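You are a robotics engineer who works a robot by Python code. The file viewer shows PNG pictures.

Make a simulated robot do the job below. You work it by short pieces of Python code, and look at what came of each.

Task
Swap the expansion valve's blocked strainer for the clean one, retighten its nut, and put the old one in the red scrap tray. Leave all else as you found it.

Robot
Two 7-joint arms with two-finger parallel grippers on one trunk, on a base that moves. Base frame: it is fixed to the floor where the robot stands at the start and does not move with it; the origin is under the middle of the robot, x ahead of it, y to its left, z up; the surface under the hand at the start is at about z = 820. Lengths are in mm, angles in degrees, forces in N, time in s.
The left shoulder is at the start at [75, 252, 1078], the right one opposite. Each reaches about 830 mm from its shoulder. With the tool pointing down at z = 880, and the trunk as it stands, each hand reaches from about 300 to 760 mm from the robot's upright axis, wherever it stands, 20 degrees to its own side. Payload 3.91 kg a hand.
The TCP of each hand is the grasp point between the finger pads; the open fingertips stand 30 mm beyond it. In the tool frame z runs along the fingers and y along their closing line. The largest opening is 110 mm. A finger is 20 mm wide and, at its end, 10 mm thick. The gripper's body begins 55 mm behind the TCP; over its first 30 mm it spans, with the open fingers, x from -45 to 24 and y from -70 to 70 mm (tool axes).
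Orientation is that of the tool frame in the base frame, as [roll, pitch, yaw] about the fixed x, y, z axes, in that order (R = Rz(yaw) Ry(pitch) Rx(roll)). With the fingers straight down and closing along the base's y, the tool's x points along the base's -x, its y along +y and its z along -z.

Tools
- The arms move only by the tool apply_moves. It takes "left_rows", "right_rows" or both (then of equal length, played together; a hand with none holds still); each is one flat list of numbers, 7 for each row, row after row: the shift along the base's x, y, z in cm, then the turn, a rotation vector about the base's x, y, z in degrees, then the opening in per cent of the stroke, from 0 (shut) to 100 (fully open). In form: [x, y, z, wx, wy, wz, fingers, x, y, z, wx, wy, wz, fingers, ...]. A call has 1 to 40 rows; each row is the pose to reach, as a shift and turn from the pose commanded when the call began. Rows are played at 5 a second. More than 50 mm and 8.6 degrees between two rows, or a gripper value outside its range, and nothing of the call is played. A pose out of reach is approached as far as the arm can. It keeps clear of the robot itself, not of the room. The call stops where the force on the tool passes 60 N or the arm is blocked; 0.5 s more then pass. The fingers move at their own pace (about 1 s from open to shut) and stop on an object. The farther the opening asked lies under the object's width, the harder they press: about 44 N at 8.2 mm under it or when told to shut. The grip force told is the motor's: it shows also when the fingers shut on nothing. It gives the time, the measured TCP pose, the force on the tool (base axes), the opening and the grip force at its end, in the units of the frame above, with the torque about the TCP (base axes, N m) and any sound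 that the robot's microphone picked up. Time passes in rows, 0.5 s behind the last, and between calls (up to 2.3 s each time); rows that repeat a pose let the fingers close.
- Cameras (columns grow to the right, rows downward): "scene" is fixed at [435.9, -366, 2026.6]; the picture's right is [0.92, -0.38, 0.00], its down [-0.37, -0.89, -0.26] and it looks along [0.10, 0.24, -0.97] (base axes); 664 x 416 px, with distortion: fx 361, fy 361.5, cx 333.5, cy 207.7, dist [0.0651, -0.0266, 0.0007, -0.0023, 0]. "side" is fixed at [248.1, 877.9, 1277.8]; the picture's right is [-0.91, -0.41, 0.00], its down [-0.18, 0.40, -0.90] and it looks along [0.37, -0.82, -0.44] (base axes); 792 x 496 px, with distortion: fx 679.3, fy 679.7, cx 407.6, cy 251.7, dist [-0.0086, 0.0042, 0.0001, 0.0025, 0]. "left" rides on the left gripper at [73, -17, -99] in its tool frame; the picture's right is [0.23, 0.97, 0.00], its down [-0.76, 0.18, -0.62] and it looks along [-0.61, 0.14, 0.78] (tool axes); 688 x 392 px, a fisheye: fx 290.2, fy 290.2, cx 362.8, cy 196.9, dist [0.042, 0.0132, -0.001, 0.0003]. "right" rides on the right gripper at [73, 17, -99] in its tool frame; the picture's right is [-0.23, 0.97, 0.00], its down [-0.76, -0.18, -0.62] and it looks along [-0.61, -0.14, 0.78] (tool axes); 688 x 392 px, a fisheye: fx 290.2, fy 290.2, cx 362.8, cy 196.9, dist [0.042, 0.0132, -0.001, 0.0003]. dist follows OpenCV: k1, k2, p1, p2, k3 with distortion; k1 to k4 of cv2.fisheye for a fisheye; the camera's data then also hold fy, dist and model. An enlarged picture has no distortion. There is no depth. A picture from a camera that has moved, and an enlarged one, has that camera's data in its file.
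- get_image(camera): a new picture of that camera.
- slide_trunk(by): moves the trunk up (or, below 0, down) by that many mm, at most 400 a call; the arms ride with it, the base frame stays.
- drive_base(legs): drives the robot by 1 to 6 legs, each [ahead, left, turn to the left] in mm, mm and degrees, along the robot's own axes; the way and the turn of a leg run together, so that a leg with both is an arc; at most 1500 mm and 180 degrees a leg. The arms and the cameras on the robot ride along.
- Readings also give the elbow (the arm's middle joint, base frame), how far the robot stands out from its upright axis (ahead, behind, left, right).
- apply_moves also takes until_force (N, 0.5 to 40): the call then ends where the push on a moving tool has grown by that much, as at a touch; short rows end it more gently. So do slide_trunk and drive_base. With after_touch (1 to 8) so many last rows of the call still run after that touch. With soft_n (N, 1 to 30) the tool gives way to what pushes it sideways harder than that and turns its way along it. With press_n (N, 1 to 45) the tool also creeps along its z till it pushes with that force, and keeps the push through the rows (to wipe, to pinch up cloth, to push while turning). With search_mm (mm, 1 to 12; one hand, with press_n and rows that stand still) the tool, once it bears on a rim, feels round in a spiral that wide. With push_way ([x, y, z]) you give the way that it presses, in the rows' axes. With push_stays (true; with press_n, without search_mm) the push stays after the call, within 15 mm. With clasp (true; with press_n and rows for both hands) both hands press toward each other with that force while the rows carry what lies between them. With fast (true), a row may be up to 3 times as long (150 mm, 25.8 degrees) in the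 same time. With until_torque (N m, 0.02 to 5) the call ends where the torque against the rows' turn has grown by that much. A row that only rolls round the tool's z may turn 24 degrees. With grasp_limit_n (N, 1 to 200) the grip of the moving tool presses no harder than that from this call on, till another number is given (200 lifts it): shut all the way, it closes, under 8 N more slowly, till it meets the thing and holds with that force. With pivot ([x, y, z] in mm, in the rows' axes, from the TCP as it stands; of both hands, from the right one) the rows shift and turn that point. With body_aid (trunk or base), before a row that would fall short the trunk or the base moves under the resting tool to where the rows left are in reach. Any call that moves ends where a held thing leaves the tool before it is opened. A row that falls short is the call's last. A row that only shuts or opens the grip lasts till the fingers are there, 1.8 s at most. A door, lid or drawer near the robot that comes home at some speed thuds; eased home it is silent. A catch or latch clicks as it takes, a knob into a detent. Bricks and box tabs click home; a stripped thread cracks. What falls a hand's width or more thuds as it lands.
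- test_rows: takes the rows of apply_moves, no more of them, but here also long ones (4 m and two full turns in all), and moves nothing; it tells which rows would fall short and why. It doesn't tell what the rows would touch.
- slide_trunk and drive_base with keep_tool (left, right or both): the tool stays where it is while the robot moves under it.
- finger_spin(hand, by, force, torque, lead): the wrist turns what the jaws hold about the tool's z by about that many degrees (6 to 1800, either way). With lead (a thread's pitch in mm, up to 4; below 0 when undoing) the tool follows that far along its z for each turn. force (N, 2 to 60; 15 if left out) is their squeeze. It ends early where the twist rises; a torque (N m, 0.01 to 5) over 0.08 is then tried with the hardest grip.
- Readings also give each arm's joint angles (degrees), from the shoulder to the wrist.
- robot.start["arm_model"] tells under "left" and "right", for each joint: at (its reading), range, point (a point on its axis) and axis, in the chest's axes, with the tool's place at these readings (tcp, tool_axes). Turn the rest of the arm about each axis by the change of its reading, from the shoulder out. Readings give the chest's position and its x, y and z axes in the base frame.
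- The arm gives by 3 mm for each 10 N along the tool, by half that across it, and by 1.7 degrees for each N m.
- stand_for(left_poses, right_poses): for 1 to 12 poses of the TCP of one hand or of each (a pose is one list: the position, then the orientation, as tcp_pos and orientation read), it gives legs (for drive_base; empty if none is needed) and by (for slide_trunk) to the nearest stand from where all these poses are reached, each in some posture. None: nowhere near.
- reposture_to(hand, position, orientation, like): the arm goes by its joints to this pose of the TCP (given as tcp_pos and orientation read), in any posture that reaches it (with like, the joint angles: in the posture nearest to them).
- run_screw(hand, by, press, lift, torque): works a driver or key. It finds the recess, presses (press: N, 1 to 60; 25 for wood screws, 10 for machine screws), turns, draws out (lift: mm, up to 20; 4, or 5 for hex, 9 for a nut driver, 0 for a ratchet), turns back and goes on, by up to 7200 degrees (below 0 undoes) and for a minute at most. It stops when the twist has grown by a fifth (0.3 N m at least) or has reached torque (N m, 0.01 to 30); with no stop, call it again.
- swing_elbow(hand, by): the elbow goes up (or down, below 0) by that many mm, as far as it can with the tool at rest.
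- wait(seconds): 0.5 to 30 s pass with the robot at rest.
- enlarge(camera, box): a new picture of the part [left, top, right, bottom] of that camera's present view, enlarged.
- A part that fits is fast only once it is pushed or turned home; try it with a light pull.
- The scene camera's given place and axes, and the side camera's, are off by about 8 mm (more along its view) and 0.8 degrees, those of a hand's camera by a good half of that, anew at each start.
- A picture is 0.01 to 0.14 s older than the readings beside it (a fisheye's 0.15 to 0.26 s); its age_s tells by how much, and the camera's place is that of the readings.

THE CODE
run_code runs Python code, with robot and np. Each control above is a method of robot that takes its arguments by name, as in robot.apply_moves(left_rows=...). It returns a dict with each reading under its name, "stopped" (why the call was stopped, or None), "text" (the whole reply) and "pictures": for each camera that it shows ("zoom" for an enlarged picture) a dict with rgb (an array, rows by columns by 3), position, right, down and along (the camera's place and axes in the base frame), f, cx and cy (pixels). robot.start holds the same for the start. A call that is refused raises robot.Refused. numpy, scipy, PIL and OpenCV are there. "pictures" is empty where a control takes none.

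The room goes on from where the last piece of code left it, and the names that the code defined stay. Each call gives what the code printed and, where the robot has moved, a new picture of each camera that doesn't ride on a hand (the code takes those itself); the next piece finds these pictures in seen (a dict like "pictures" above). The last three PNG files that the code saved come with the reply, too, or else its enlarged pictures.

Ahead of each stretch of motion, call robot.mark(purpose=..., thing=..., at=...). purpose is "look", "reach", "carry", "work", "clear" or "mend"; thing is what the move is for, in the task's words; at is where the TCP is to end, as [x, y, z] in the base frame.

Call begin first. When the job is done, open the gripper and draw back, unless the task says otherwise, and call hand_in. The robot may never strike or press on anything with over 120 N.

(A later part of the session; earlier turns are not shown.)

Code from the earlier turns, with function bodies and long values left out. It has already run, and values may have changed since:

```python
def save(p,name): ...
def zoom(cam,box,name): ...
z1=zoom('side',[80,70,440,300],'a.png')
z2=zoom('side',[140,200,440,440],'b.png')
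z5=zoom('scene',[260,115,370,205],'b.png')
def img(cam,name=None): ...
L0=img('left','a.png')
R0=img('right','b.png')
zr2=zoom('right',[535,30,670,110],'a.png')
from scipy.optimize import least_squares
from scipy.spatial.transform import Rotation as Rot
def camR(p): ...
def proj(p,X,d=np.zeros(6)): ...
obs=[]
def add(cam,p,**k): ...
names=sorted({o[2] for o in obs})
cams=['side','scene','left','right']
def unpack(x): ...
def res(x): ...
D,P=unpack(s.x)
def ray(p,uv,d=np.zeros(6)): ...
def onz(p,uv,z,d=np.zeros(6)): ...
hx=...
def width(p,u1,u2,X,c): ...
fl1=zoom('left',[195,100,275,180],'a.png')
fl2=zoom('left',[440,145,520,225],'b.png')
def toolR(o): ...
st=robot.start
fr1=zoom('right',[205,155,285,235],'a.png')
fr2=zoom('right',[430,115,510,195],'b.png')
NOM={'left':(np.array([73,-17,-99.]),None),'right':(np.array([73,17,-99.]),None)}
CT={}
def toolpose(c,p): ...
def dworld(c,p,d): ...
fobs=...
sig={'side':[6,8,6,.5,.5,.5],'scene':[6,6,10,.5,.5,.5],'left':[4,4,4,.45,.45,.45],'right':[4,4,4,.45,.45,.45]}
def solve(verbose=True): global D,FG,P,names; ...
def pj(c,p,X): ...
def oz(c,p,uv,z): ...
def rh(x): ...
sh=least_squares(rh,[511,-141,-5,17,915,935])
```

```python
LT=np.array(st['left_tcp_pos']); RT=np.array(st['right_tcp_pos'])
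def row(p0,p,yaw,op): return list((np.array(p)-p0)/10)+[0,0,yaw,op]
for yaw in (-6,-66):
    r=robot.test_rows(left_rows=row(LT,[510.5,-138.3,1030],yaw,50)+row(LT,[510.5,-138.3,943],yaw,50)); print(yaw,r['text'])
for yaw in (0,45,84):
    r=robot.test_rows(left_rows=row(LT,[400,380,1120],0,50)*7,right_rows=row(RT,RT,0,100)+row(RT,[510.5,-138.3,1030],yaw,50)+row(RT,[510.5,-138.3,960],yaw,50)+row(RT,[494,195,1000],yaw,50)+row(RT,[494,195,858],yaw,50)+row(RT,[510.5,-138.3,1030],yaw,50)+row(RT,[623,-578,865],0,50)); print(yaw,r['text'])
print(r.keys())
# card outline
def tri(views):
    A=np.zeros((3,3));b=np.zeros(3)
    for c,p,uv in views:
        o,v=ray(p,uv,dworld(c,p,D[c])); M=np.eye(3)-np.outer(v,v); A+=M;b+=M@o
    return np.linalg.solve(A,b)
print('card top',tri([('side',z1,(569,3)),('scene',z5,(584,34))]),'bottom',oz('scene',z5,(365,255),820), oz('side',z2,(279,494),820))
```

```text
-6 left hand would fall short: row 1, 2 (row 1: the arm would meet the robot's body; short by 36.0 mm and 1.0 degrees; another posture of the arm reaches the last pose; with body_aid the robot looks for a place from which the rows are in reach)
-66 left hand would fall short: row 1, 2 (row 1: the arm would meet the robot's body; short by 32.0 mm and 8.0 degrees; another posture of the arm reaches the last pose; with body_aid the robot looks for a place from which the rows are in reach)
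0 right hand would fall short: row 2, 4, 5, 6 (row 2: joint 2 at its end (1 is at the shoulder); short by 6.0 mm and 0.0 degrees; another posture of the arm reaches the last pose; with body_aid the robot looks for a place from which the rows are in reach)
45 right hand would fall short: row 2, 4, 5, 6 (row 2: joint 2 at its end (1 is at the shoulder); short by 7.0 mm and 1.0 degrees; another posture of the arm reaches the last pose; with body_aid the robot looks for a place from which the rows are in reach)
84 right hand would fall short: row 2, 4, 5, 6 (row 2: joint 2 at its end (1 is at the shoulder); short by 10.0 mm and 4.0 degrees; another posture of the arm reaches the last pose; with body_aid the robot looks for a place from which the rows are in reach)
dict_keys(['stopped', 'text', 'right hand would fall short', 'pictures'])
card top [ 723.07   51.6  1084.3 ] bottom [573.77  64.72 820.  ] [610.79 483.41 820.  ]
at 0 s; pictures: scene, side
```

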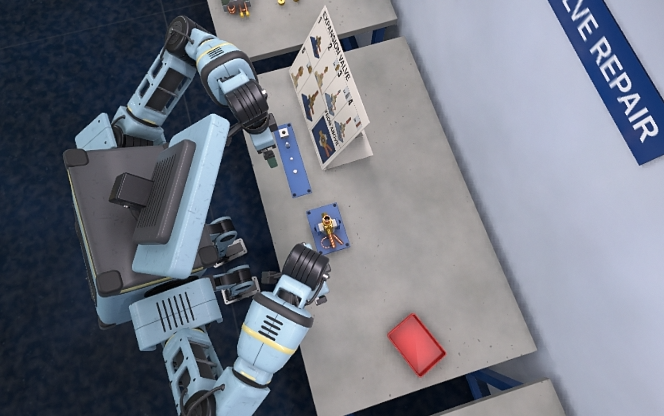

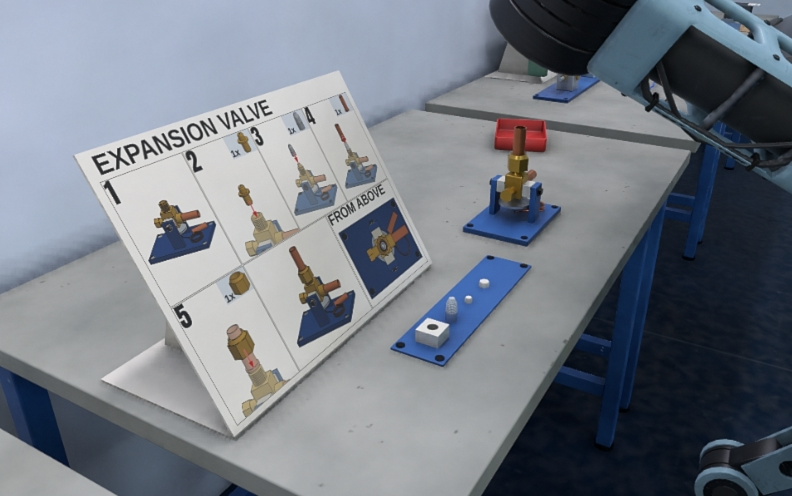

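```python
V=np.array([510.5,-138.3,0])
def Z(z): return np.array([0,0,z])
def test(Lw=None,Rw=None):
    k={}
    n=max(len(Lw or []),len(Rw or []))
    if Lw: k['left_rows']=sum([row(LT,p,y,50) for p,y in Lw+[Lw[-1]]*(n-len(Lw))],[])
    if Rw: k['right_rows']=sum([row(RT,p,y,50) for p,y in Rw+[Rw[-1]]*(n-len(Rw))],[])
    return robot.test_rows(**k)['text']
for yaw in (54,-6,-66,-126):
    print('L',yaw,test([(LT,0),(V+Z(1030),yaw),(V+Z(943),yaw)],[([450,-420,1100],0)]))
for yaw in (0,-66):
    print('Lstrip',yaw,test([([494,195,1000],yaw),([494,195,858],yaw),([484,95,858],yaw)]))
for yaw in (-66,-6,54):
    print('R',yaw,test([([430,250,1100],0)],[([480,-250,1040],yaw),(V+Z(1030),yaw),(V+Z(943),yaw),(V+Z(1030),yaw),([484,95,960],yaw),([484,95,853],yaw)]))
print(robot.stand_for(left_poses=[[510,-138,1030,180,0,174],[510,-138,943,180,0,174],[494,195,858,180,0,174]],right_poses=[[510,-138,1030,180,0,174],[510,-138,943,180,0,174],[623,-578,865,180,0,180]])['text'])
print(robot.stand_for(right_poses=[[510,-138,1030,180,0,174],[510,-138,943,180,0,174],[623,-578,865,180,0,180],[494,195,858,180,0,-140]])['text'])
```

```text
L 54 left hand would fall short: row 2, 3 (row 2: the arm would meet the robot's body; short by 35.0 mm and 7.0 degrees; another posture of the arm reaches the last pose; with body_aid the robot looks for a place from which the rows are in reach)
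L -6 left hand would fall short: row 2, 3 (row 2: the arm would meet the robot's body; short by 31.0 mm and 1.0 degrees; another posture of the arm reaches the last pose; with body_aid the robot looks for a place from which the rows are in reach)
L -66 left hand would fall short: row 2, 3 (row 2: the arm would meet the robot's body; short by 32.0 mm and 8.0 degrees; another posture of the arm reaches the last pose; with body_aid the robot looks for a place from which the rows are in reach)
L -126 left hand would fall short: row 2, 3 (row 2: the arm would meet the robot's body; short by 28.0 mm and 13.0 degrees; another posture of the arm reaches the last pose; with body_aid the robot looks for a place from which the rows are in reach)
Lstrip 0 every row is in reach
Lstrip -66 every row is in reach
R -66 right hand would fall short: row 2, 4, 5, 6 (row 2: joint 2 at its end (1 is at the shoulder); short by 7.0 mm and 0.0 degrees; another posture of the arm reaches the last pose; with body_aid the robot looks for a place from which the rows are in reach)
R -6 right hand would fall short: row 2, 3, 4, 5, 6 (row 2: joint 2 at its end (1 is at the shoulder); short by 6.0 mm and 0.0 degrees; another posture of the arm reaches the last pose; with body_aid the robot looks for a place from which the rows are in reach)
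R 54 right hand would fall short: row 2, 4, 5, 6 (row 2: joint 2 at its end (1 is at the shoulder); short by 8.0 mm and 0.0 degrees; another posture of the arm reaches the last pose; with body_aid the robot looks for a place from which the rows are in reach)
legs: [[150.0, 0.0, 0.0]]
by: 0.0
legs: [[150.0, 0.0, 0.0], [0.0, 0.0, 15.0]]
by: 100.0
at 0 s; pictures: scene, side
```

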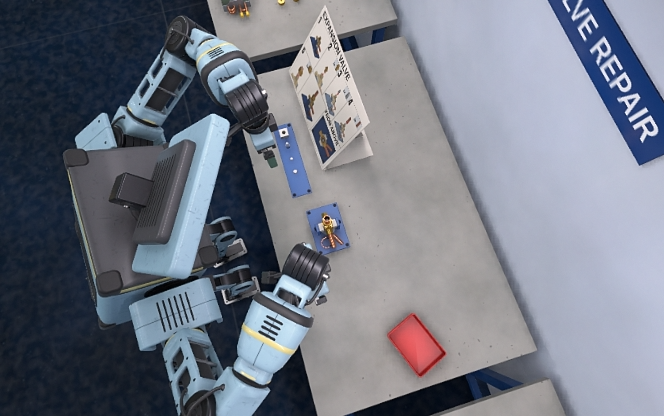

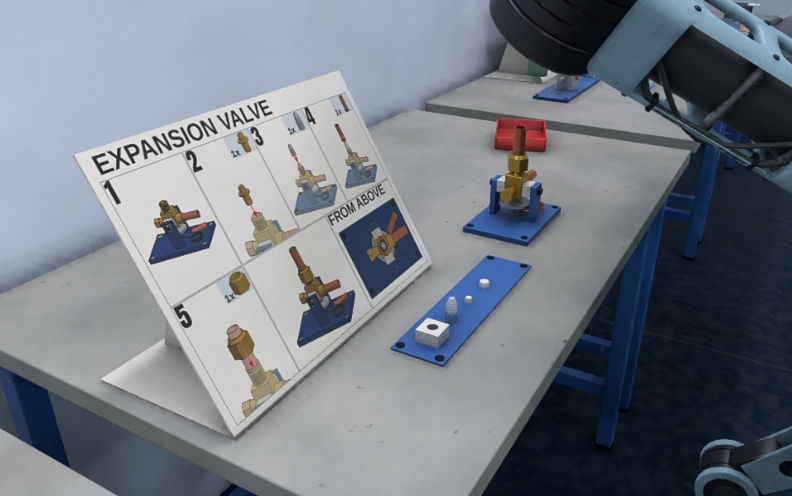

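```python
AM=st['arm_model']; CP=np.array(st['chest position']); CA=np.array(st['chest axes']).T
def rodr(a,t):
    K=np.array([[0,-a[2],a[1]],[a[2],0,-a[0]],[-a[1],a[0],0]]); return np.eye(3)+np.sin(t)*K+(1-np.cos(t))*K@K
def fk(h,q,cp=None,ca=None):
    cp=CP if cp is None else cp; ca=CA if ca is None else ca
    m=AM[h]; R=np.eye(3); t=np.zeros(3); pts=[]
    for i in range(7):
        a=np.array(m['axis'][i]); a=a/np.linalg.norm(a); p=np.array(m['point'][i]); pts.append(R@p+t)
        Ri=rodr(a,np.radians(q[i]-m['at'][i])); t=R@(p-Ri@p)+t; R=R@Ri
    return cp+ca@(R@np.array(m['tcp'])+t), ca@R@np.array(m['tool_axes']).T, cp+np.array(pts)@ca.T
for h in AM: 
    o=fk(h,AM[h]['at']); print(o[0],'\n',o[1],'\n',o[2])
RG=np.array(AM['left']['range'])
def Rdown(yaw): return toolR([180,0,180+yaw])
def ik(h,p,yaw,q0,cp=None,ca=None):
    Rd=Rdown(yaw)
    def f(q):
        t,R,_=fk(h,q,cp,ca); return np.r_[t-p,200*Rot.from_matrix(R@Rd.T).as_rotvec(),1e-3*(q-q0)]
    s=least_squares(f,np.clip(q0,RG[:,0]+1,RG[:,1]-1),bounds=(RG[:,0],RG[:,1]),max_nfev=60); return s.x,np.linalg.norm(s.fun[:6])
rng=np.random.default_rng(0)
for h,p in (('left',V+Z(1030)),('right',V+Z(1030)),('right',np.array([494,195,858.]))):
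    print(h,p); out=[]
    for i in range(30):
        q,e=ik(h,p,-6,rng.uniform(RG[:,0],RG[:,1]))
        if e<0.5: out.append(np.r_[q,fk(h,q)[2][3]])
    if out: 
        out=np.array(out); print(np.round(out[np.argsort(out[:,8])]))
```

```text
[ 425.53   78.7  1150.03] 
 [[-1. -0. -0.]
 [-0.  1.  0.]
 [ 0.  0. -1.]] 
 [[  75.09  182.2  1077.51]
 [  75.09  252.2  1077.51]
 [ 155.84  292.1  1120.64]
 [ 351.85  358.2  1231.92]
 [ 392.39  274.8  1276.08]
 [ 425.54   78.7  1340.07]
 [ 425.57   78.7  1285.05]]
[ 412.14 -290.1  1147.64] 
 [[-1. -0.  0.]
 [ 0.  1. -0.]
 [-0. -0. -1.]] 
 [[  75.09 -181.8  1077.51]
 [  75.09 -251.8  1077.51]
 [  94.67 -322.7  1144.95]
 [ 166.12 -474.5  1309.47]
 [ 253.82 -426.5  1333.04]
 [ 412.02 -290.1  1337.64]
 [ 412.04 -290.1  1282.62]]
left [ 510.5 -138.3 1030. ]
[[ 155.  -19. -119.   52.  140.  -83.   53.  337.  117. 1234.]
 [ 131.  -17.  -74.   52.   89. -106.   64.  380.  128. 1136.]
 [ 134.  -16.  -80.   52.  -85.  103. -116.  378.  132. 1150.]
 [ 135.  -16.  -82.   52.   98. -101.   63.  377.  133. 1156.]
 [ 136.  -16.  -83.   52.   99. -101.   63.  377.  133. 1158.]
 [ 142.  -16.  -95.   52.  -68.   94. -118.  368.  133. 1186.]
 [ 138.  -16.  -87.   52.  103.  -99.   63.  375.  134. 1166.]
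 [ 138.  -16.  -88.   52.  -76.   98. -117.  374.  134. 1169.]
 [ 138.  -16.  -88.   52.  -75.   98. -117.  374.  134. 1170.]
 [ 140.  -16.  -91.   52.  -72.   96. -118.  371.  134. 1178.]]
right [ 510.5 -138.3 1030. ]
[[ 141.   32.  -92.   96.  -73.   96. -109.  357. -402. 1176.]
 [ 145.   32.  -98.   96.  -69.   93. -110.  350. -401. 1194.]
 [ 133.   32.  -82.   96.  102. -103.   73.  367. -401. 1145.]
 [ 132.   31.  -80.   96.  101. -104.   73.  369. -400. 1138.]
 [ 131.   31.  -78.   96.  -80.  106. -107.  370. -399. 1132.]
 [ 126.   30.  -71.   96.   96. -110.   74.  376. -393. 1110.]
 [ 154.   30. -110.   96.  118.  -85.   66.  335. -392. 1233.]
 [ 121.   28.  -65.   96.   93. -115.   75.  381. -386. 1089.]
 [ 159.   28. -118.   96.  123.  -80.   64.  325. -383. 1256.]]
right [494. 195. 858.]
at 0 s; pictures: none, as the robot has not moved
```

```python
import re
def short(t): 
    m=re.search(r'fall short: ([^(]*)\((row \d+: [^;]*;[^;]*)',t); return (m.group(1)+m.group(2)) if m else 'ok'
for B in ([0,-60],[0,-100],[0,-130],[50,-50],[50,-80],[80,-40],[80,-70],[100,-30],[100,-60],[100,-90],[130,-60]):
    b=np.array(B+[0.])
    l=test([(V+Z(1030)-b,-66),(V+Z(943)-b,-66),(V+Z(943)-b,-6),(V+Z(943)-b,-126),(V+Z(1060)-b,-66),(np.array([484,95,950])-b,-66),(np.array([484,95,853])-b,-66),(np.array([494,195,858])-b,-66),(V+Z(1060)-b,-66)])
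    r=test([(np.array([490,170,1000])-b,-66)],[(RT,0),(V+Z(1030)-b,0),(V+Z(960)-b,0),(V+Z(1010)-b,0),(np.array([620,-570,950])-b,0),(np.array([620,-570,860])-b,0)])
    print(B,'L',short(l),'| R',short(r))
```

```text
[0, -60] L ok | R row 2, 3, 4, 5 row 2: joint 2 at its end (1 is at the shoulder); short by 73.0 mm and 0.0 degrees
[0, -100] L ok | R row 2, 3, 4, 5 row 2: joint 2 at its end (1 is at the shoulder); short by 114.0 mm and 0.0 degrees
[0, -130] L ok | R row 2, 3, 4, 5 row 2: joint 2 at its end (1 is at the shoulder); short by 144.0 mm and 0.0 degrees
[50, -50] L ok | R row 2, 3, 4 row 2: joint 2 at its end (1 is at the shoulder); short by 39.0 mm and 0.0 degrees
[50, -80] L ok | R row 2, 3, 4, 5 row 2: joint 2 at its end (1 is at the shoulder); short by 72.0 mm and 0.0 degrees
[80, -40] L ok | R row 2, 3, 4 row 2: joint 2 at its end (1 is at the shoulder); short by 17.0 mm and 0.0 degrees
[80, -70] L ok | R row 2, 3, 4 row 2: joint 2 at its end (1 is at the shoulder); short by 52.0 mm and 0.0 degrees
[100, -30] L ok | R ok
[100, -60] L ok | R row 2, 3, 4 row 2: joint 2 at its end (1 is at the shoulder); short by 35.0 mm and 0.0 degrees
[100, -90] L ok | R row 2, 3, 4, 5 row 2: joint 2 at its end (1 is at the shoulder); short by 69.0 mm and 1.0 degrees
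[130, -60] L ok | R row 2, 3, 4 row 2: joint 2 at its end (1 is at the shoulder); short by 29.0 mm and 0.0 degrees
at 0 s; pictures: scene, side
```

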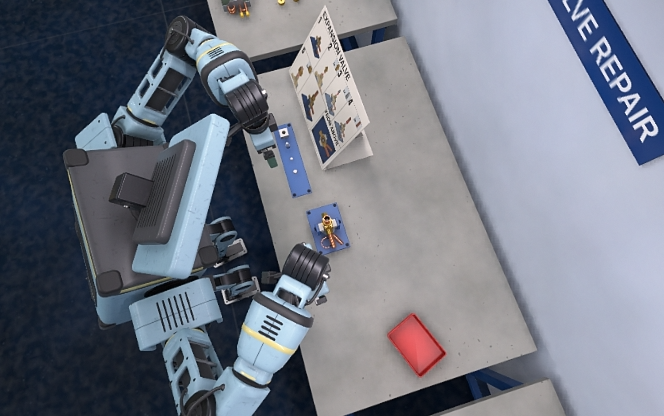

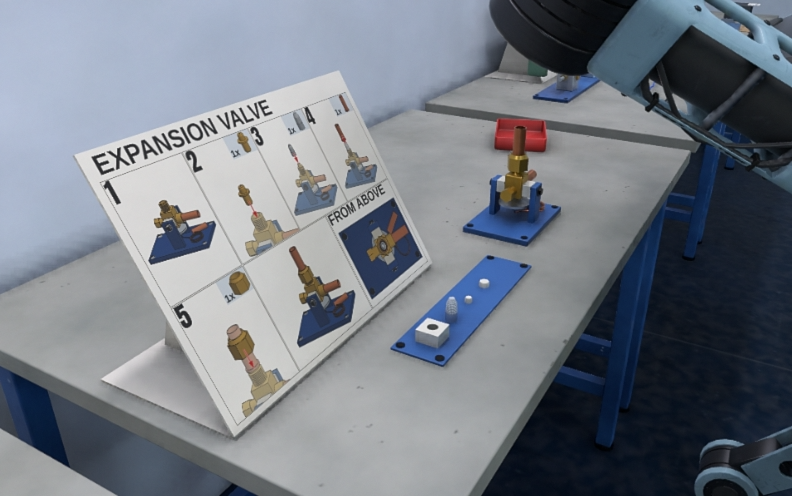

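```python
for B in ([100,0],[100,-15],[100,-40],[100,-50],[120,-10],[120,-25],[120,-40],[120,-50]):
    b=np.array(B+[0.])
    l=test([(V+Z(1030)-b,-66),(V+Z(943)-b,-66),(V+Z(943)-b,54),(V+Z(943)-b,-66),(V+Z(943)-b,-170),(V+Z(1060)-b,-66),(np.array([484,95,950])-b,-66),(np.array([484,95,853])-b,-66),(np.array([494,195,858])-b,-66),(V+Z(1060)-b,-66)])
    r=test([(np.array([490,170,1000])-b,-66)],[(RT,0),(V+Z(1010)-b,0),(V+Z(960)-b,0),(V+Z(1000)-b,0),(np.array([620,-570,950])-b,0),(np.array([620,-570,860])-b,0)])
    print(B,'L',short(l),'| R',short(r))
for yaw in (-6,-66): print(ik('left',V+Z(943)-[100,-35,0],yaw,np.array(AM['left']['at'])))
```

```text
[100, 0] L row 6, 10 row 6: the arm would meet the robot's body; short by 21.0 mm and 19.0 degrees | R ok
[100, -15] L ok | R ok
[100, -40] L ok | R row 2, 3, 4 row 2: joint 2 at its end (1 is at the shoulder); short by 9.0 mm and 0.0 degrees
[100, -50] L ok | R row 2, 3, 4 row 2: joint 2 at its end (1 is at the shoulder); short by 22.0 mm and 0.0 degrees
[120, -10] L ok | R ok
[120, -25] L ok | R ok
[120, -40] L ok | R row 2, 3, 4 row 2: joint 2 at its end (1 is at the shoulder); short by 5.0 mm and 0.0 degrees
[120, -50] L ok | R row 2, 3, 4 row 2: joint 2 at its end (1 is at the shoulder); short by 17.0 mm and 0.0 degrees
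(array([132.74,  -2.97, -92.06,  90.95, 101.39, -87.19,  87.44]), np.float64(9.492450554113681e-06))
(array([130.85,  -2.94, -90.16,  90.95,  99.53, -89.19,  27.81]), np.float64(0.00034915508935456246))
at 0 s; pictures: scene, side
```

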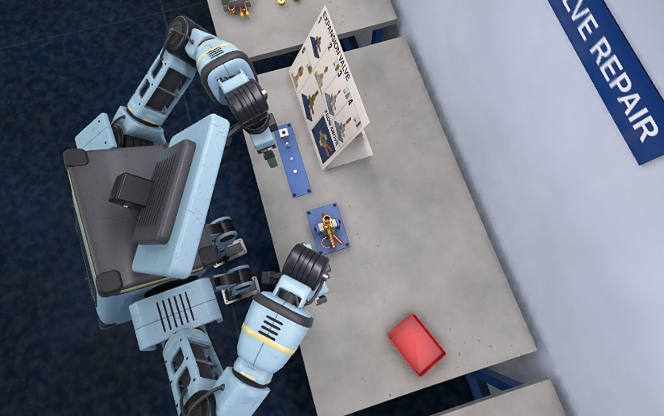

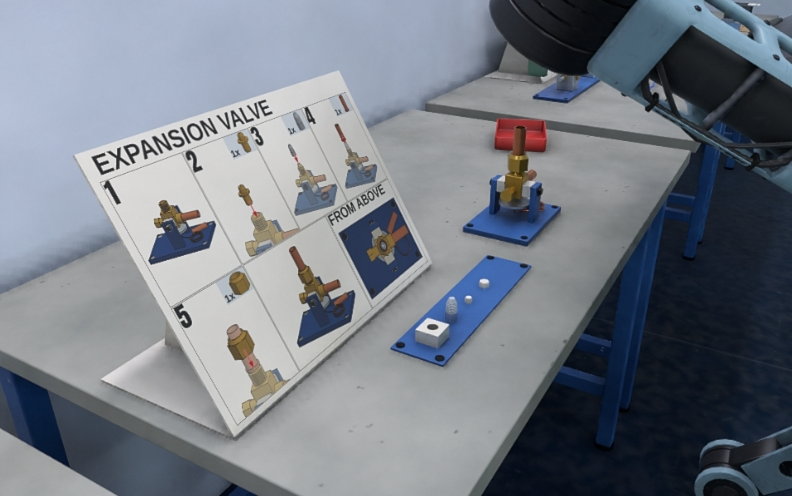

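```python
print('table edge',oz('right',zr2,(10,451),820),oz('right',zr2,(680,344),820))
def show(r,h=None):
    for l in r['text'].split('\n'):
        if h is None or not l.startswith('right' if h=='left' else 'left'): print(l)
robot.mark(purpose='reach',thing="the valve's nut",at=[510.5,-138.3,943])
r=robot.drive_base(legs=[[110,-25,0]]); show(r); last=r
```

```text
table edge [ 318.97 -139.46  820.  ] [369.33 340.73 820.  ]
clock: 1.8
left_tcp_pos: [531.2, 53.2, 1150.5]
left_orientation: [180.0, 0.0, 179.9]
left_wrist_force: [0.0, 0.8, -1.5]
left_moment: [0.0, 0.0, 0.04]
left_grip_width: 109.9
left_finger_force: 0.1
left_joint angles: [149.4, 23.6, -78.7, 96.6, 119.6, -107.8, 80.4]
left_elbow: [459.1, 331.1, 1233.3]
right_tcp_pos: [517.5, -315.5, 1148.2]
right_orientation: [-179.9, 0.1, -180.0]
right_wrist_force: [1.0, -0.2, -0.7]
right_moment: [-0.04, -0.01, 0.0]
right_grip_width: 110.2
right_finger_force: 0.0
right_joint angles: [15.1, 134.7, 40.9, 107.5, 135.7, -91.2, 40.8]
right_elbow: [275.0, -501.3, 1309.0]
trunk travel left (down, up): [-341.0, 173.0]
robot x, y, heading: [107.7, -22.6, -0.2]
stands out: [470.0, 308.0, 425.0, 556.0]
chest position: [164.3, -25.6, 1088.3]
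chest axes: [[0.8548, 0.0, -0.519], [-0.0001, 1.0, -0.0001], [0.519, 0.0001, 0.8548]]
at 2 s; pictures: scene, side
```

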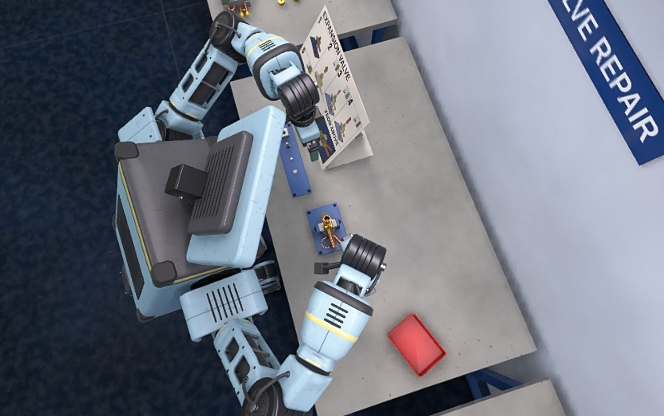

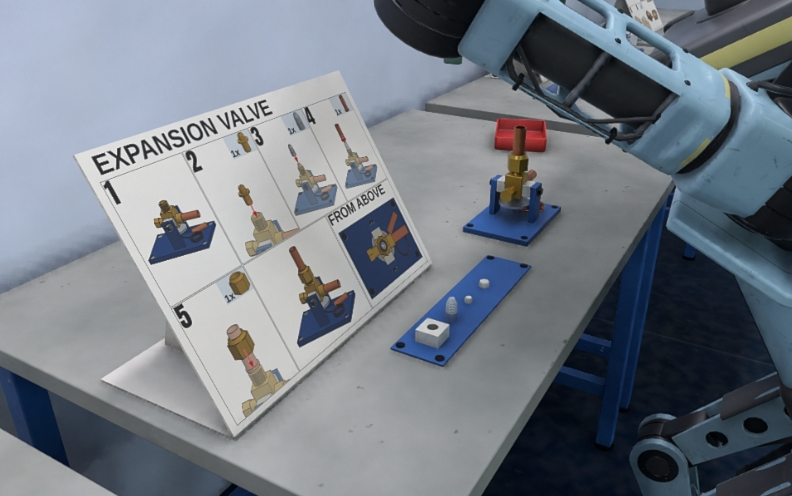

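```python
def fishpix(c,p,X):
    d=dworld(c,p,D[c]); R=Rot.from_rotvec(np.radians(d[3:])).as_matrix()@camR(p); q=(np.asarray(X,float)-p['position']-d[:3])@R
    if c in CT:
        rr=np.hypot(q[0],q[1]); th=np.arctan2(rr,q[2]); k=p['dist']; td=th*(1+k[0]*th**2+k[1]*th**4+k[2]*th**6+k[3]*th**8)
        return np.array([p['cx'],p['cy']])+p['f']*td*q[:2]/rr
    return np.array([p['cx'],p['cy']])+p['f']*q[:2]/q[2]
def look(c,X,half,name=None):
    p=img(c); u,v=fishpix(c,p,X); H,W=p['rgb'].shape[:2]
    hv=half if c in CT else half*0.63
    box=[int(max(0,u-half)),int(max(0,v-hv)),int(min(W,u+half)),int(min(H,v+hv))]
    z=robot.enlarge(camera=c,box=box)['pictures']['zoom']
    if name: save(z,name)
    return z
def listpts(c,z):
    H,W=z['rgb'].shape[:2]
    print({n:tuple(np.round(pj(c,z,P[n]),1).tolist()) for n in P if 0<pj(c,z,P[n])[0]<W and 0<pj(c,z,P[n])[1]<H})
a1=look('left',P['PT'],95,'a.png'); a2=look('left',V+Z(890),70,'b.png'); a3=look('right',V+Z(890),70,'c.png')
for c,z in (('left',a1),('left',a2),('right',a3)):
    listpts(c,z); Rt=toolR(last[c+'_orientation']); print((z['position']-last[c+'_tcp_pos'])@Rt, np.degrees(Rot.from_matrix(Rt.T@camR(z)@np.linalg.inv(CT[c][1])).as_rotvec()))
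```

```text
{'B': (512.1, 383.5), 'PN': (199.3, 251.4), 'PT': (305.6, 295.9), 'S1': (591.6, 339.6), 'S2': (518.7, 454.6), 'S3': (32.5, 92.5), 'ST': (425.8, 348.5)}
[ 73.07 -16.13 -98.3 ] [-0.02  0.03 -0.07]
{'T': (208.7, 293.0), 'V1': (679.8, 210.7), 'V2': (651.9, 475.4), 'V3': (251.0, 32.2), 'V4': (287.9, 347.3)}
[ 73.07 -16.13 -98.3 ] [-0.02  0.03 -0.07]
{'S4': (658.8, 167.1), 'T': (441.8, 370.2), 'V1': (458.4, 118.5), 'V2': (387.0, 421.8), 'V3': (34.0, 182.8), 'V4': (25.9, 469.8)}
[ 72.23  18.53 -98.66] [ 0.02  0.13 -0.17]
at 2 s; pictures: a.png, b.png, c.png
```

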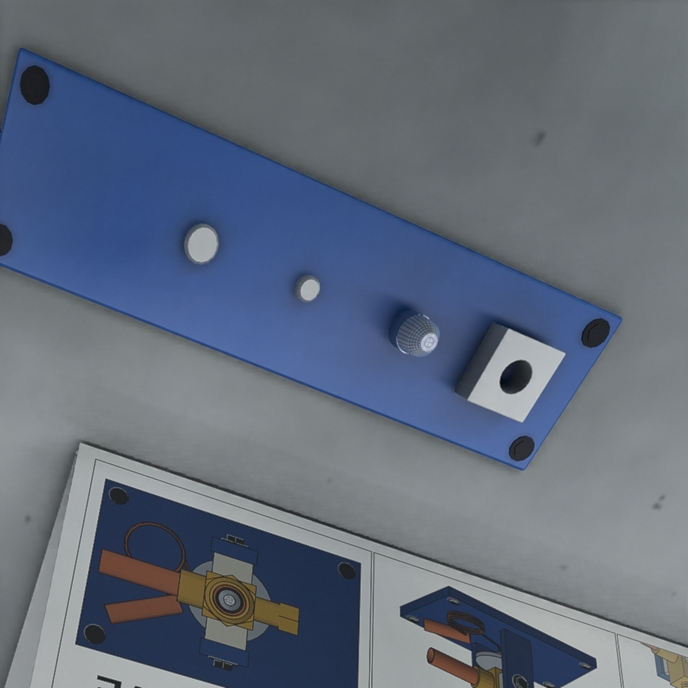

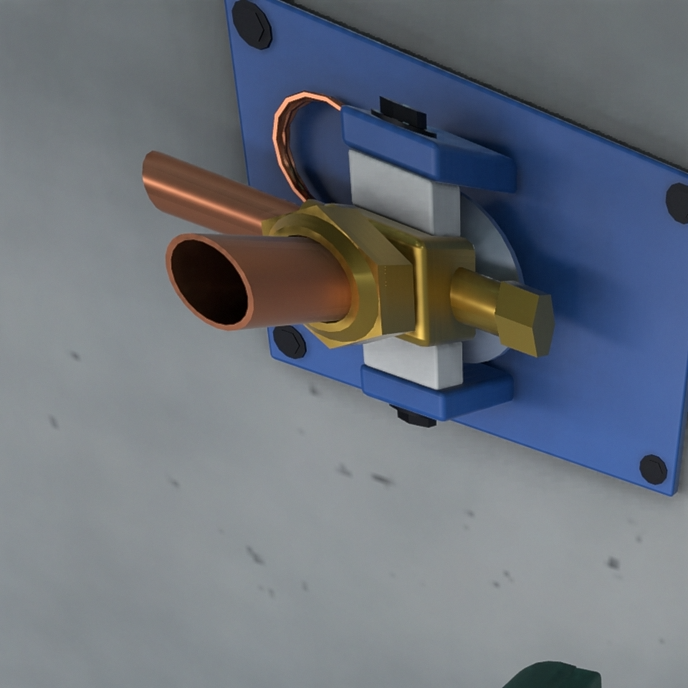

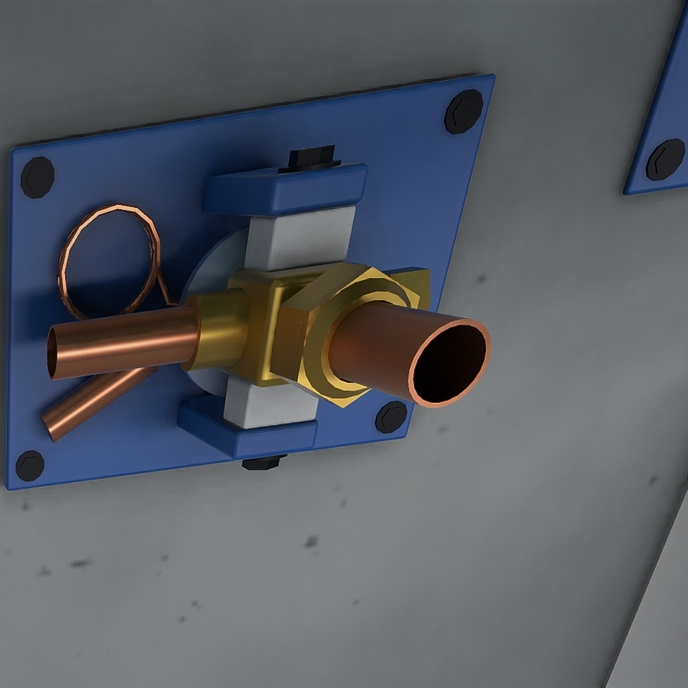

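```python
for h,z in (('left',a1),('right',a3)):
    Rm=Rot.from_matrix([CT[h][1],toolR(last[h+'_orientation']).T@camR(z)]).mean().as_matrix(); CT[h]=(NOM[h][0],Rm)
add('left',a1,B=(516,376.5),PN=(202,244),PT=(309,289),S1=(595.5,332.5),S2=(521.5,448),S3=(34.5,85),ST=(428.5,341.5))
add('left',a2,T=(210,281.5),V2=(653.5,469.5),V3=(252.5,24),V4=(288.5,341.5))
add('right',a3,S4=(665.5,160),T=(450,363.5),V1=(463,111.5),V2=(390.5,417),V3=(37,177.5),V4=(29.5,466))
obs=[o for o in obs if not (o[0]=='right' and o[2]=='ST')]
def skey(c,p): return (c,)+tuple(np.round(p['position'],1))
PRE={skey('left',L0),skey('right',R0)}
SN={}
def solve(verbose=True):
    global names,D,P,FG,SN,OD
    names=sorted({o[2] for o in obs}); sts=sorted({skey(o[0],o[1]) for o in obs if o[0] in CT}); n0=24+3*len(names)
    groups={}
    for o in obs: groups.setdefault(id(o[1]),[]).append(o)
    order=[o for g in groups.values() for o in g]
    def res(x):
        D,P=unpack(x); w,dy,zt=x[n0:n0+3]; od=x[n0+3:n0+6]; S=x[n0+6:].reshape(-1,6); r=[]
        for g in groups.values():
            c,p=g[0][:2]; d=dworld(c,p,D[c]).copy()
            if c in CT:
                k=skey(c,p); d=d+S[sts.index(k)]
                if k in PRE: d=d+np.array([od[0]-np.radians(od[2])*p['position'][1],od[1]+np.radians(od[2])*p['position'][0],0,0,0,od[2]])
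            r+=list(((proj(p,np.array([P[o[2]] for o in g]),d)-np.array([o[3] for o in g]))/max(0.7,p['f']*(0.0007 if c in CT else 0.0003))).ravel())
        for c,p,sx,sy,op,uv in fobs:
            t,Rt=toolpose(c,p); r+=list((proj(p,t+Rt@np.array([sx*w,sy*(op/2+dy),zt]),dworld(c,p,D[c]))-uv)/(p['f']*0.0015))
        for c in cams: r+=list(D[c]/sig[c])
        for g in (['V1','V2','V3','V4'],['S1','S2','S3','S4']):
            zs=np.array([P[n][2] for n in g]); r+=list((zs-zs.mean())/0.1)
        r+=[(w-10)/.5,dy/.7,(zt-30)/1]+list(od/[3,3,.3])+list((S/[.5,.5,.5,.06,.06,.06]).ravel())
        return np.array(r)
    x0=np.r_[np.concatenate([D[c] for c in cams]),np.concatenate([P.get(n,np.array([510,-141,900.])) for n in names]),10,0,30,np.zeros(3+6*len(sts))]
    s=least_squares(res,x0,method='lm'); D,P=unpack(s.x); FG=s.x[n0:n0+3]; OD=s.x[n0+3:n0+6]; SN=dict(zip(sts,s.x[n0+6:].reshape(-1,6)))
    sd=np.sqrt(np.diag(np.linalg.inv(s.jac.T@s.jac)))
    if verbose:
        print(s.cost,FG,'odo',OD)
        for i,c in enumerate(cams): print(c,D[c],sd[6*i:6*i+6])
        for i,n in enumerate(names): print(n,P[n],sd[24+3*i:27+3*i])
        for k in SN: print(k[0],np.array(k[1:]),SN[k])
        print('finger res',s.fun[2*len(obs):2*len(obs)+2*len(fobs)])
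        e=np.abs(s.fun[:2*len(obs)]).reshape(-1,2).max(1); print([(order[i][0],order[i][2],float(round(e[i],1))) for i in np.argsort(-e)[:5]])
    return s
s=solve()
# ---- motion helpers
from scipy.ndimage import gaussian_filter1d
CMD={h:[ (np.array(last[h+'_tcp_pos'])+toolpose(h,z)[0])/2, Rot.from_matrix([toolR(last[h+'_orientation']),toolpose(h,z)[1]]).mean().as_matrix(),100.] for h,z in (('left',a1),('right',a3))}
def plan(h,wps,yaw=None,op=None,v=160,smooth=12,turn=(0,1),opn=(0,1),nmin=2):
    p0,R0_,o0=CMD[h]; pts=np.array([p0]+[np.array(w,float) for w in wps])
    seg=np.linalg.norm(np.diff(pts,axis=0),axis=1); sc=np.r_[0,np.cumsum(seg)]; L=max(sc[-1],1e-6)
    ss=np.linspace(0,L,max(int(L)+1,5)); dense=np.stack([np.interp(ss,sc,pts[:,i]) for i in range(3)],1)
    if len(wps)>1 and smooth:
        m=len(dense)-1; ext=np.r_[2*dense[0]-dense[:0:-1],dense,2*dense[-1]-dense[-2::-1]]; dense=gaussian_filter1d(ext,smooth,axis=0)[m:2*m+1]; dense[-1]=pts[-1]
    R1=R0_ if yaw is None else (Rdown(yaw) if np.isscalar(yaw) else yaw); rv=np.degrees(Rot.from_matrix(R1@R0_.T).as_rotvec()); o1=o0 if op is None else op
    n=max(nmin,int(np.ceil(L/v*5)))
    while True:
        t=np.arange(1,n+1)/n; u=0.35*t+0.65*(1-np.cos(np.pi*t))/2
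        pos=np.stack([np.interp(u*L,ss,dense[:,i]) for i in range(3)],1)-p0
        a=np.clip((u-turn[0])/(turn[1]-turn[0]),0,1); b=np.clip((u-opn[0])/(opn[1]-opn[0]),0,1)
        if np.diff(np.r_[0,a]).max()*np.linalg.norm(rv)<8.3 and np.linalg.norm(np.diff(np.r_[np.zeros((1,3)),pos],axis=0),axis=1).max()<48: break
        n+=1
    return np.c_[pos/10,a[:,None]*rv,o0+b*(o1-o0)]
def play(h,rows,**k):
    global last
    rows=np.array(rows,float); r=robot.apply_moves(**{h+'_rows':[float(x) for x in rows.ravel()]},**k); last=r
    if r['stopped'] or 'press_n' in k or 'soft_n' in k:
        CMD[h]=[np.array(r[h+'_tcp_pos']),Rot.from_rotvec(np.radians(rows[-1,3:6])).as_matrix()@CMD[h][1],rows[-1,6]]
    else: CMD[h]=[CMD[h][0]+rows[-1,:3]*10,Rot.from_rotvec(np.radians(rows[-1,3:6])).as_matrix()@CMD[h][1],rows[-1,6]]
    show(r,h); print('CMD',CMD[h][0]); return r
V=np.r_[P['T'][:2],0]
rows=plan('left',[V+[3,25,1065],V+Z(1028)],yaw=-66,op=46,smooth=20)
print(len(rows),robot.test_rows(left_rows=[float(x) for x in rows.ravel()])['text'])
```

```text
21.832199757862593 [ 9.67  0.44 29.61] odo [-1.8  -0.13  0.13]
side [-3.38  2.34 -0.31  0.16  0.12 -0.04] [2.28 3.21 2.73 0.1  0.15 0.1 ]
scene [-3.72 -4.2   2.43 -0.12  0.04 -0.21] [3.11 2.5  3.01 0.13 0.17 0.1 ]
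left [-6.44  0.88  7.76  0.03  0.49  0.26] [0.74 0.34 1.43 0.1  0.14 0.08]
right [ 5.82  6.32 -1.22 -0.87  0.09 -0.35] [0.85 0.39 1.48 0.08 0.14 0.08]
B [496.96 245.91 839.14] [1.16 1.2  2.12]
PN [481.9   96.08 829.05] [1.11 0.79 2.13]
PT [486.91 145.82 828.94] [1.12 0.91 2.14]
S1 [474.15 279.11 823.3 ] [1.17 1.31 2.13]
S2 [526.03 274.1  823.27] [1.23 1.31 2.13]
S3 [447.89  18.07 823.29] [1.07 0.64 2.13]
S4 [499.73  12.93 823.31] [1.13 0.68 2.13]
ST [492.03 195.75 853.38] [1.12 1.03 2.09]
T [ 508.57 -137.7   979.09] [0.96 0.47 1.78]
V1 [469.92 -62.69 829.44] [1.08 0.58 2.1 ]
V2 [561.59 -71.74 829.43] [1.2  0.59 2.1 ]
V3 [ 455.69 -204.05  829.41] [1.09 0.57 2.1 ]
V4 [ 547.45 -213.44  829.44] [1.2  0.59 2.11]
left [ 352.5   61.8 1249.9] [-0.18 -0.2  -0.24 -0.    0.03 -0.01]
left [ 458.1   37.2 1248.8] [ 0.11  0.12  0.08  0.   -0.01  0.01]
right [ 338.2 -273.3 1246.6] [ 0.13  0.2   0.22  0.01 -0.02  0.01]
right [ 445.1 -296.8 1246.7] [-0.01 -0.1  -0.07  0.02  0.01 -0.01]
finger res [ 0.16 -1.01  0.08  1.2   0.01  0.23 -0.25 -0.2  -0.47 -0.12  0.39  0.5  -0.01  1.13  0.07 -1.79]
[('right', 'V2', 1.1), ('side', 'V1', 0.9), ('left', 'V3', 0.9), ('scene', 'V1', 0.8), ('right', 'V2', 0.8)]
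11 every row is in reach
at 2 s; pictures: scene, side
```

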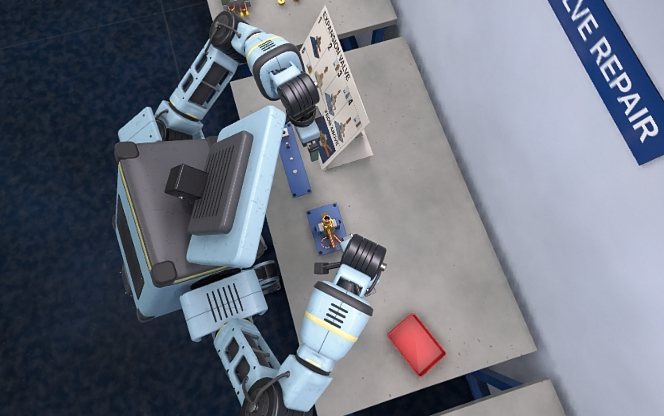

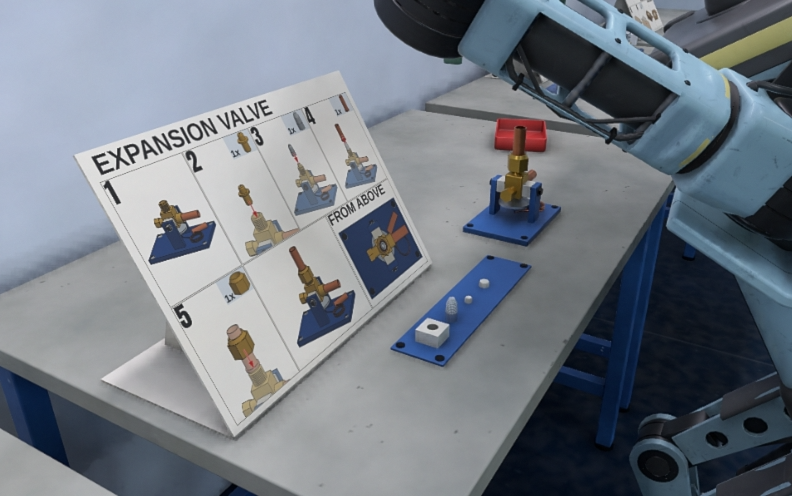

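```python
robot.mark(purpose='reach',thing="the valve's nut",at=[508.6,-137.7,943])
r=play('left',plan('left',[V+Z(1060),V+Z(1005)],yaw=-66,op=46,smooth=18,turn=(0,.85),opn=(0,.8)))
b1=look('left',V+Z(960),95,'a.png'); b2=look('side',V+Z(960),66,'b.png'); b3=look('right',V+Z(960),60,'c.png')
listpts('left',b1); print(toolpose('left',b1)[0])
def listf(c,z,h):
    t,Rt=toolpose(h,z) if c==h else (np.array(last[h+'_tcp_pos']),toolR(last[h+'_orientation'])); op=last[h+'_grip_width']
    print({(sx,sy):tuple(np.round(pj(c,z,t+Rt@np.array([sx*FG[0],sy*(op/2+FG[1]),FG[2]])),1).tolist()) for sx in (1,-1) for sy in (1,-1)})
listf('left',b1,'left'); listf('side',b2,'left'); listf('right',b3,'left')
```

```text
clock: 4.8
left_tcp_pos: [510.0, -137.7, 1003.9]
left_orientation: [179.9, 0.1, 113.8]
left_wrist_force: [0.5, 0.4, 0.1]
left_moment: [0.02, 0.02, -0.01]
left_grip_width: 51.3
left_finger_force: 0.1
left_joint angles: [135.7, -4.9, -84.3, 87.5, 104.0, -94.8, 27.6]
left_elbow: [500.0, 166.9, 1158.7]
left joints allow a turn about the tool's z of: [200.0, -150.0]
trunk travel left (down, up): [-341.0, 173.0]
robot x, y, heading: [107.9, -22.6, -0.2]
stands out: [472.0, 308.0, 311.0, 556.0]
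chest position: [165.7, -25.2, 1088.0]
chest axes: [[0.854, 0.0001, -0.5202], [-0.0001, 1.0, 0.0], [0.5202, 0.0, 0.854]]
CMD [ 508.57 -137.7  1005.  ]
{'T': (345.9, 433.6), 'V2': (665.7, 61.9), 'V3': (54.0, 231.2), 'V4': (300.4, 424.6)}
[ 509.35 -138.38 1003.65]
{(1, 1): (537.5, 400.5), (1, -1): (177.9, 324.4), (-1, 1): (494.6, 507.5), (-1, -1): (162.7, 443.4)}
{(1, 1): (302.1, 210.7), (1, -1): (503.8, 211.6), (-1, 1): (293.3, 189.5), (-1, -1): (491.8, 190.3)}
{(1, 1): (381.4, 456.7), (1, -1): (331.2, 250.3), (-1, 1): (301.8, 506.2), (-1, -1): (243.8, 311.8)}
at 5 s; pictures: scene, side, a.png, b.png, c.png
```

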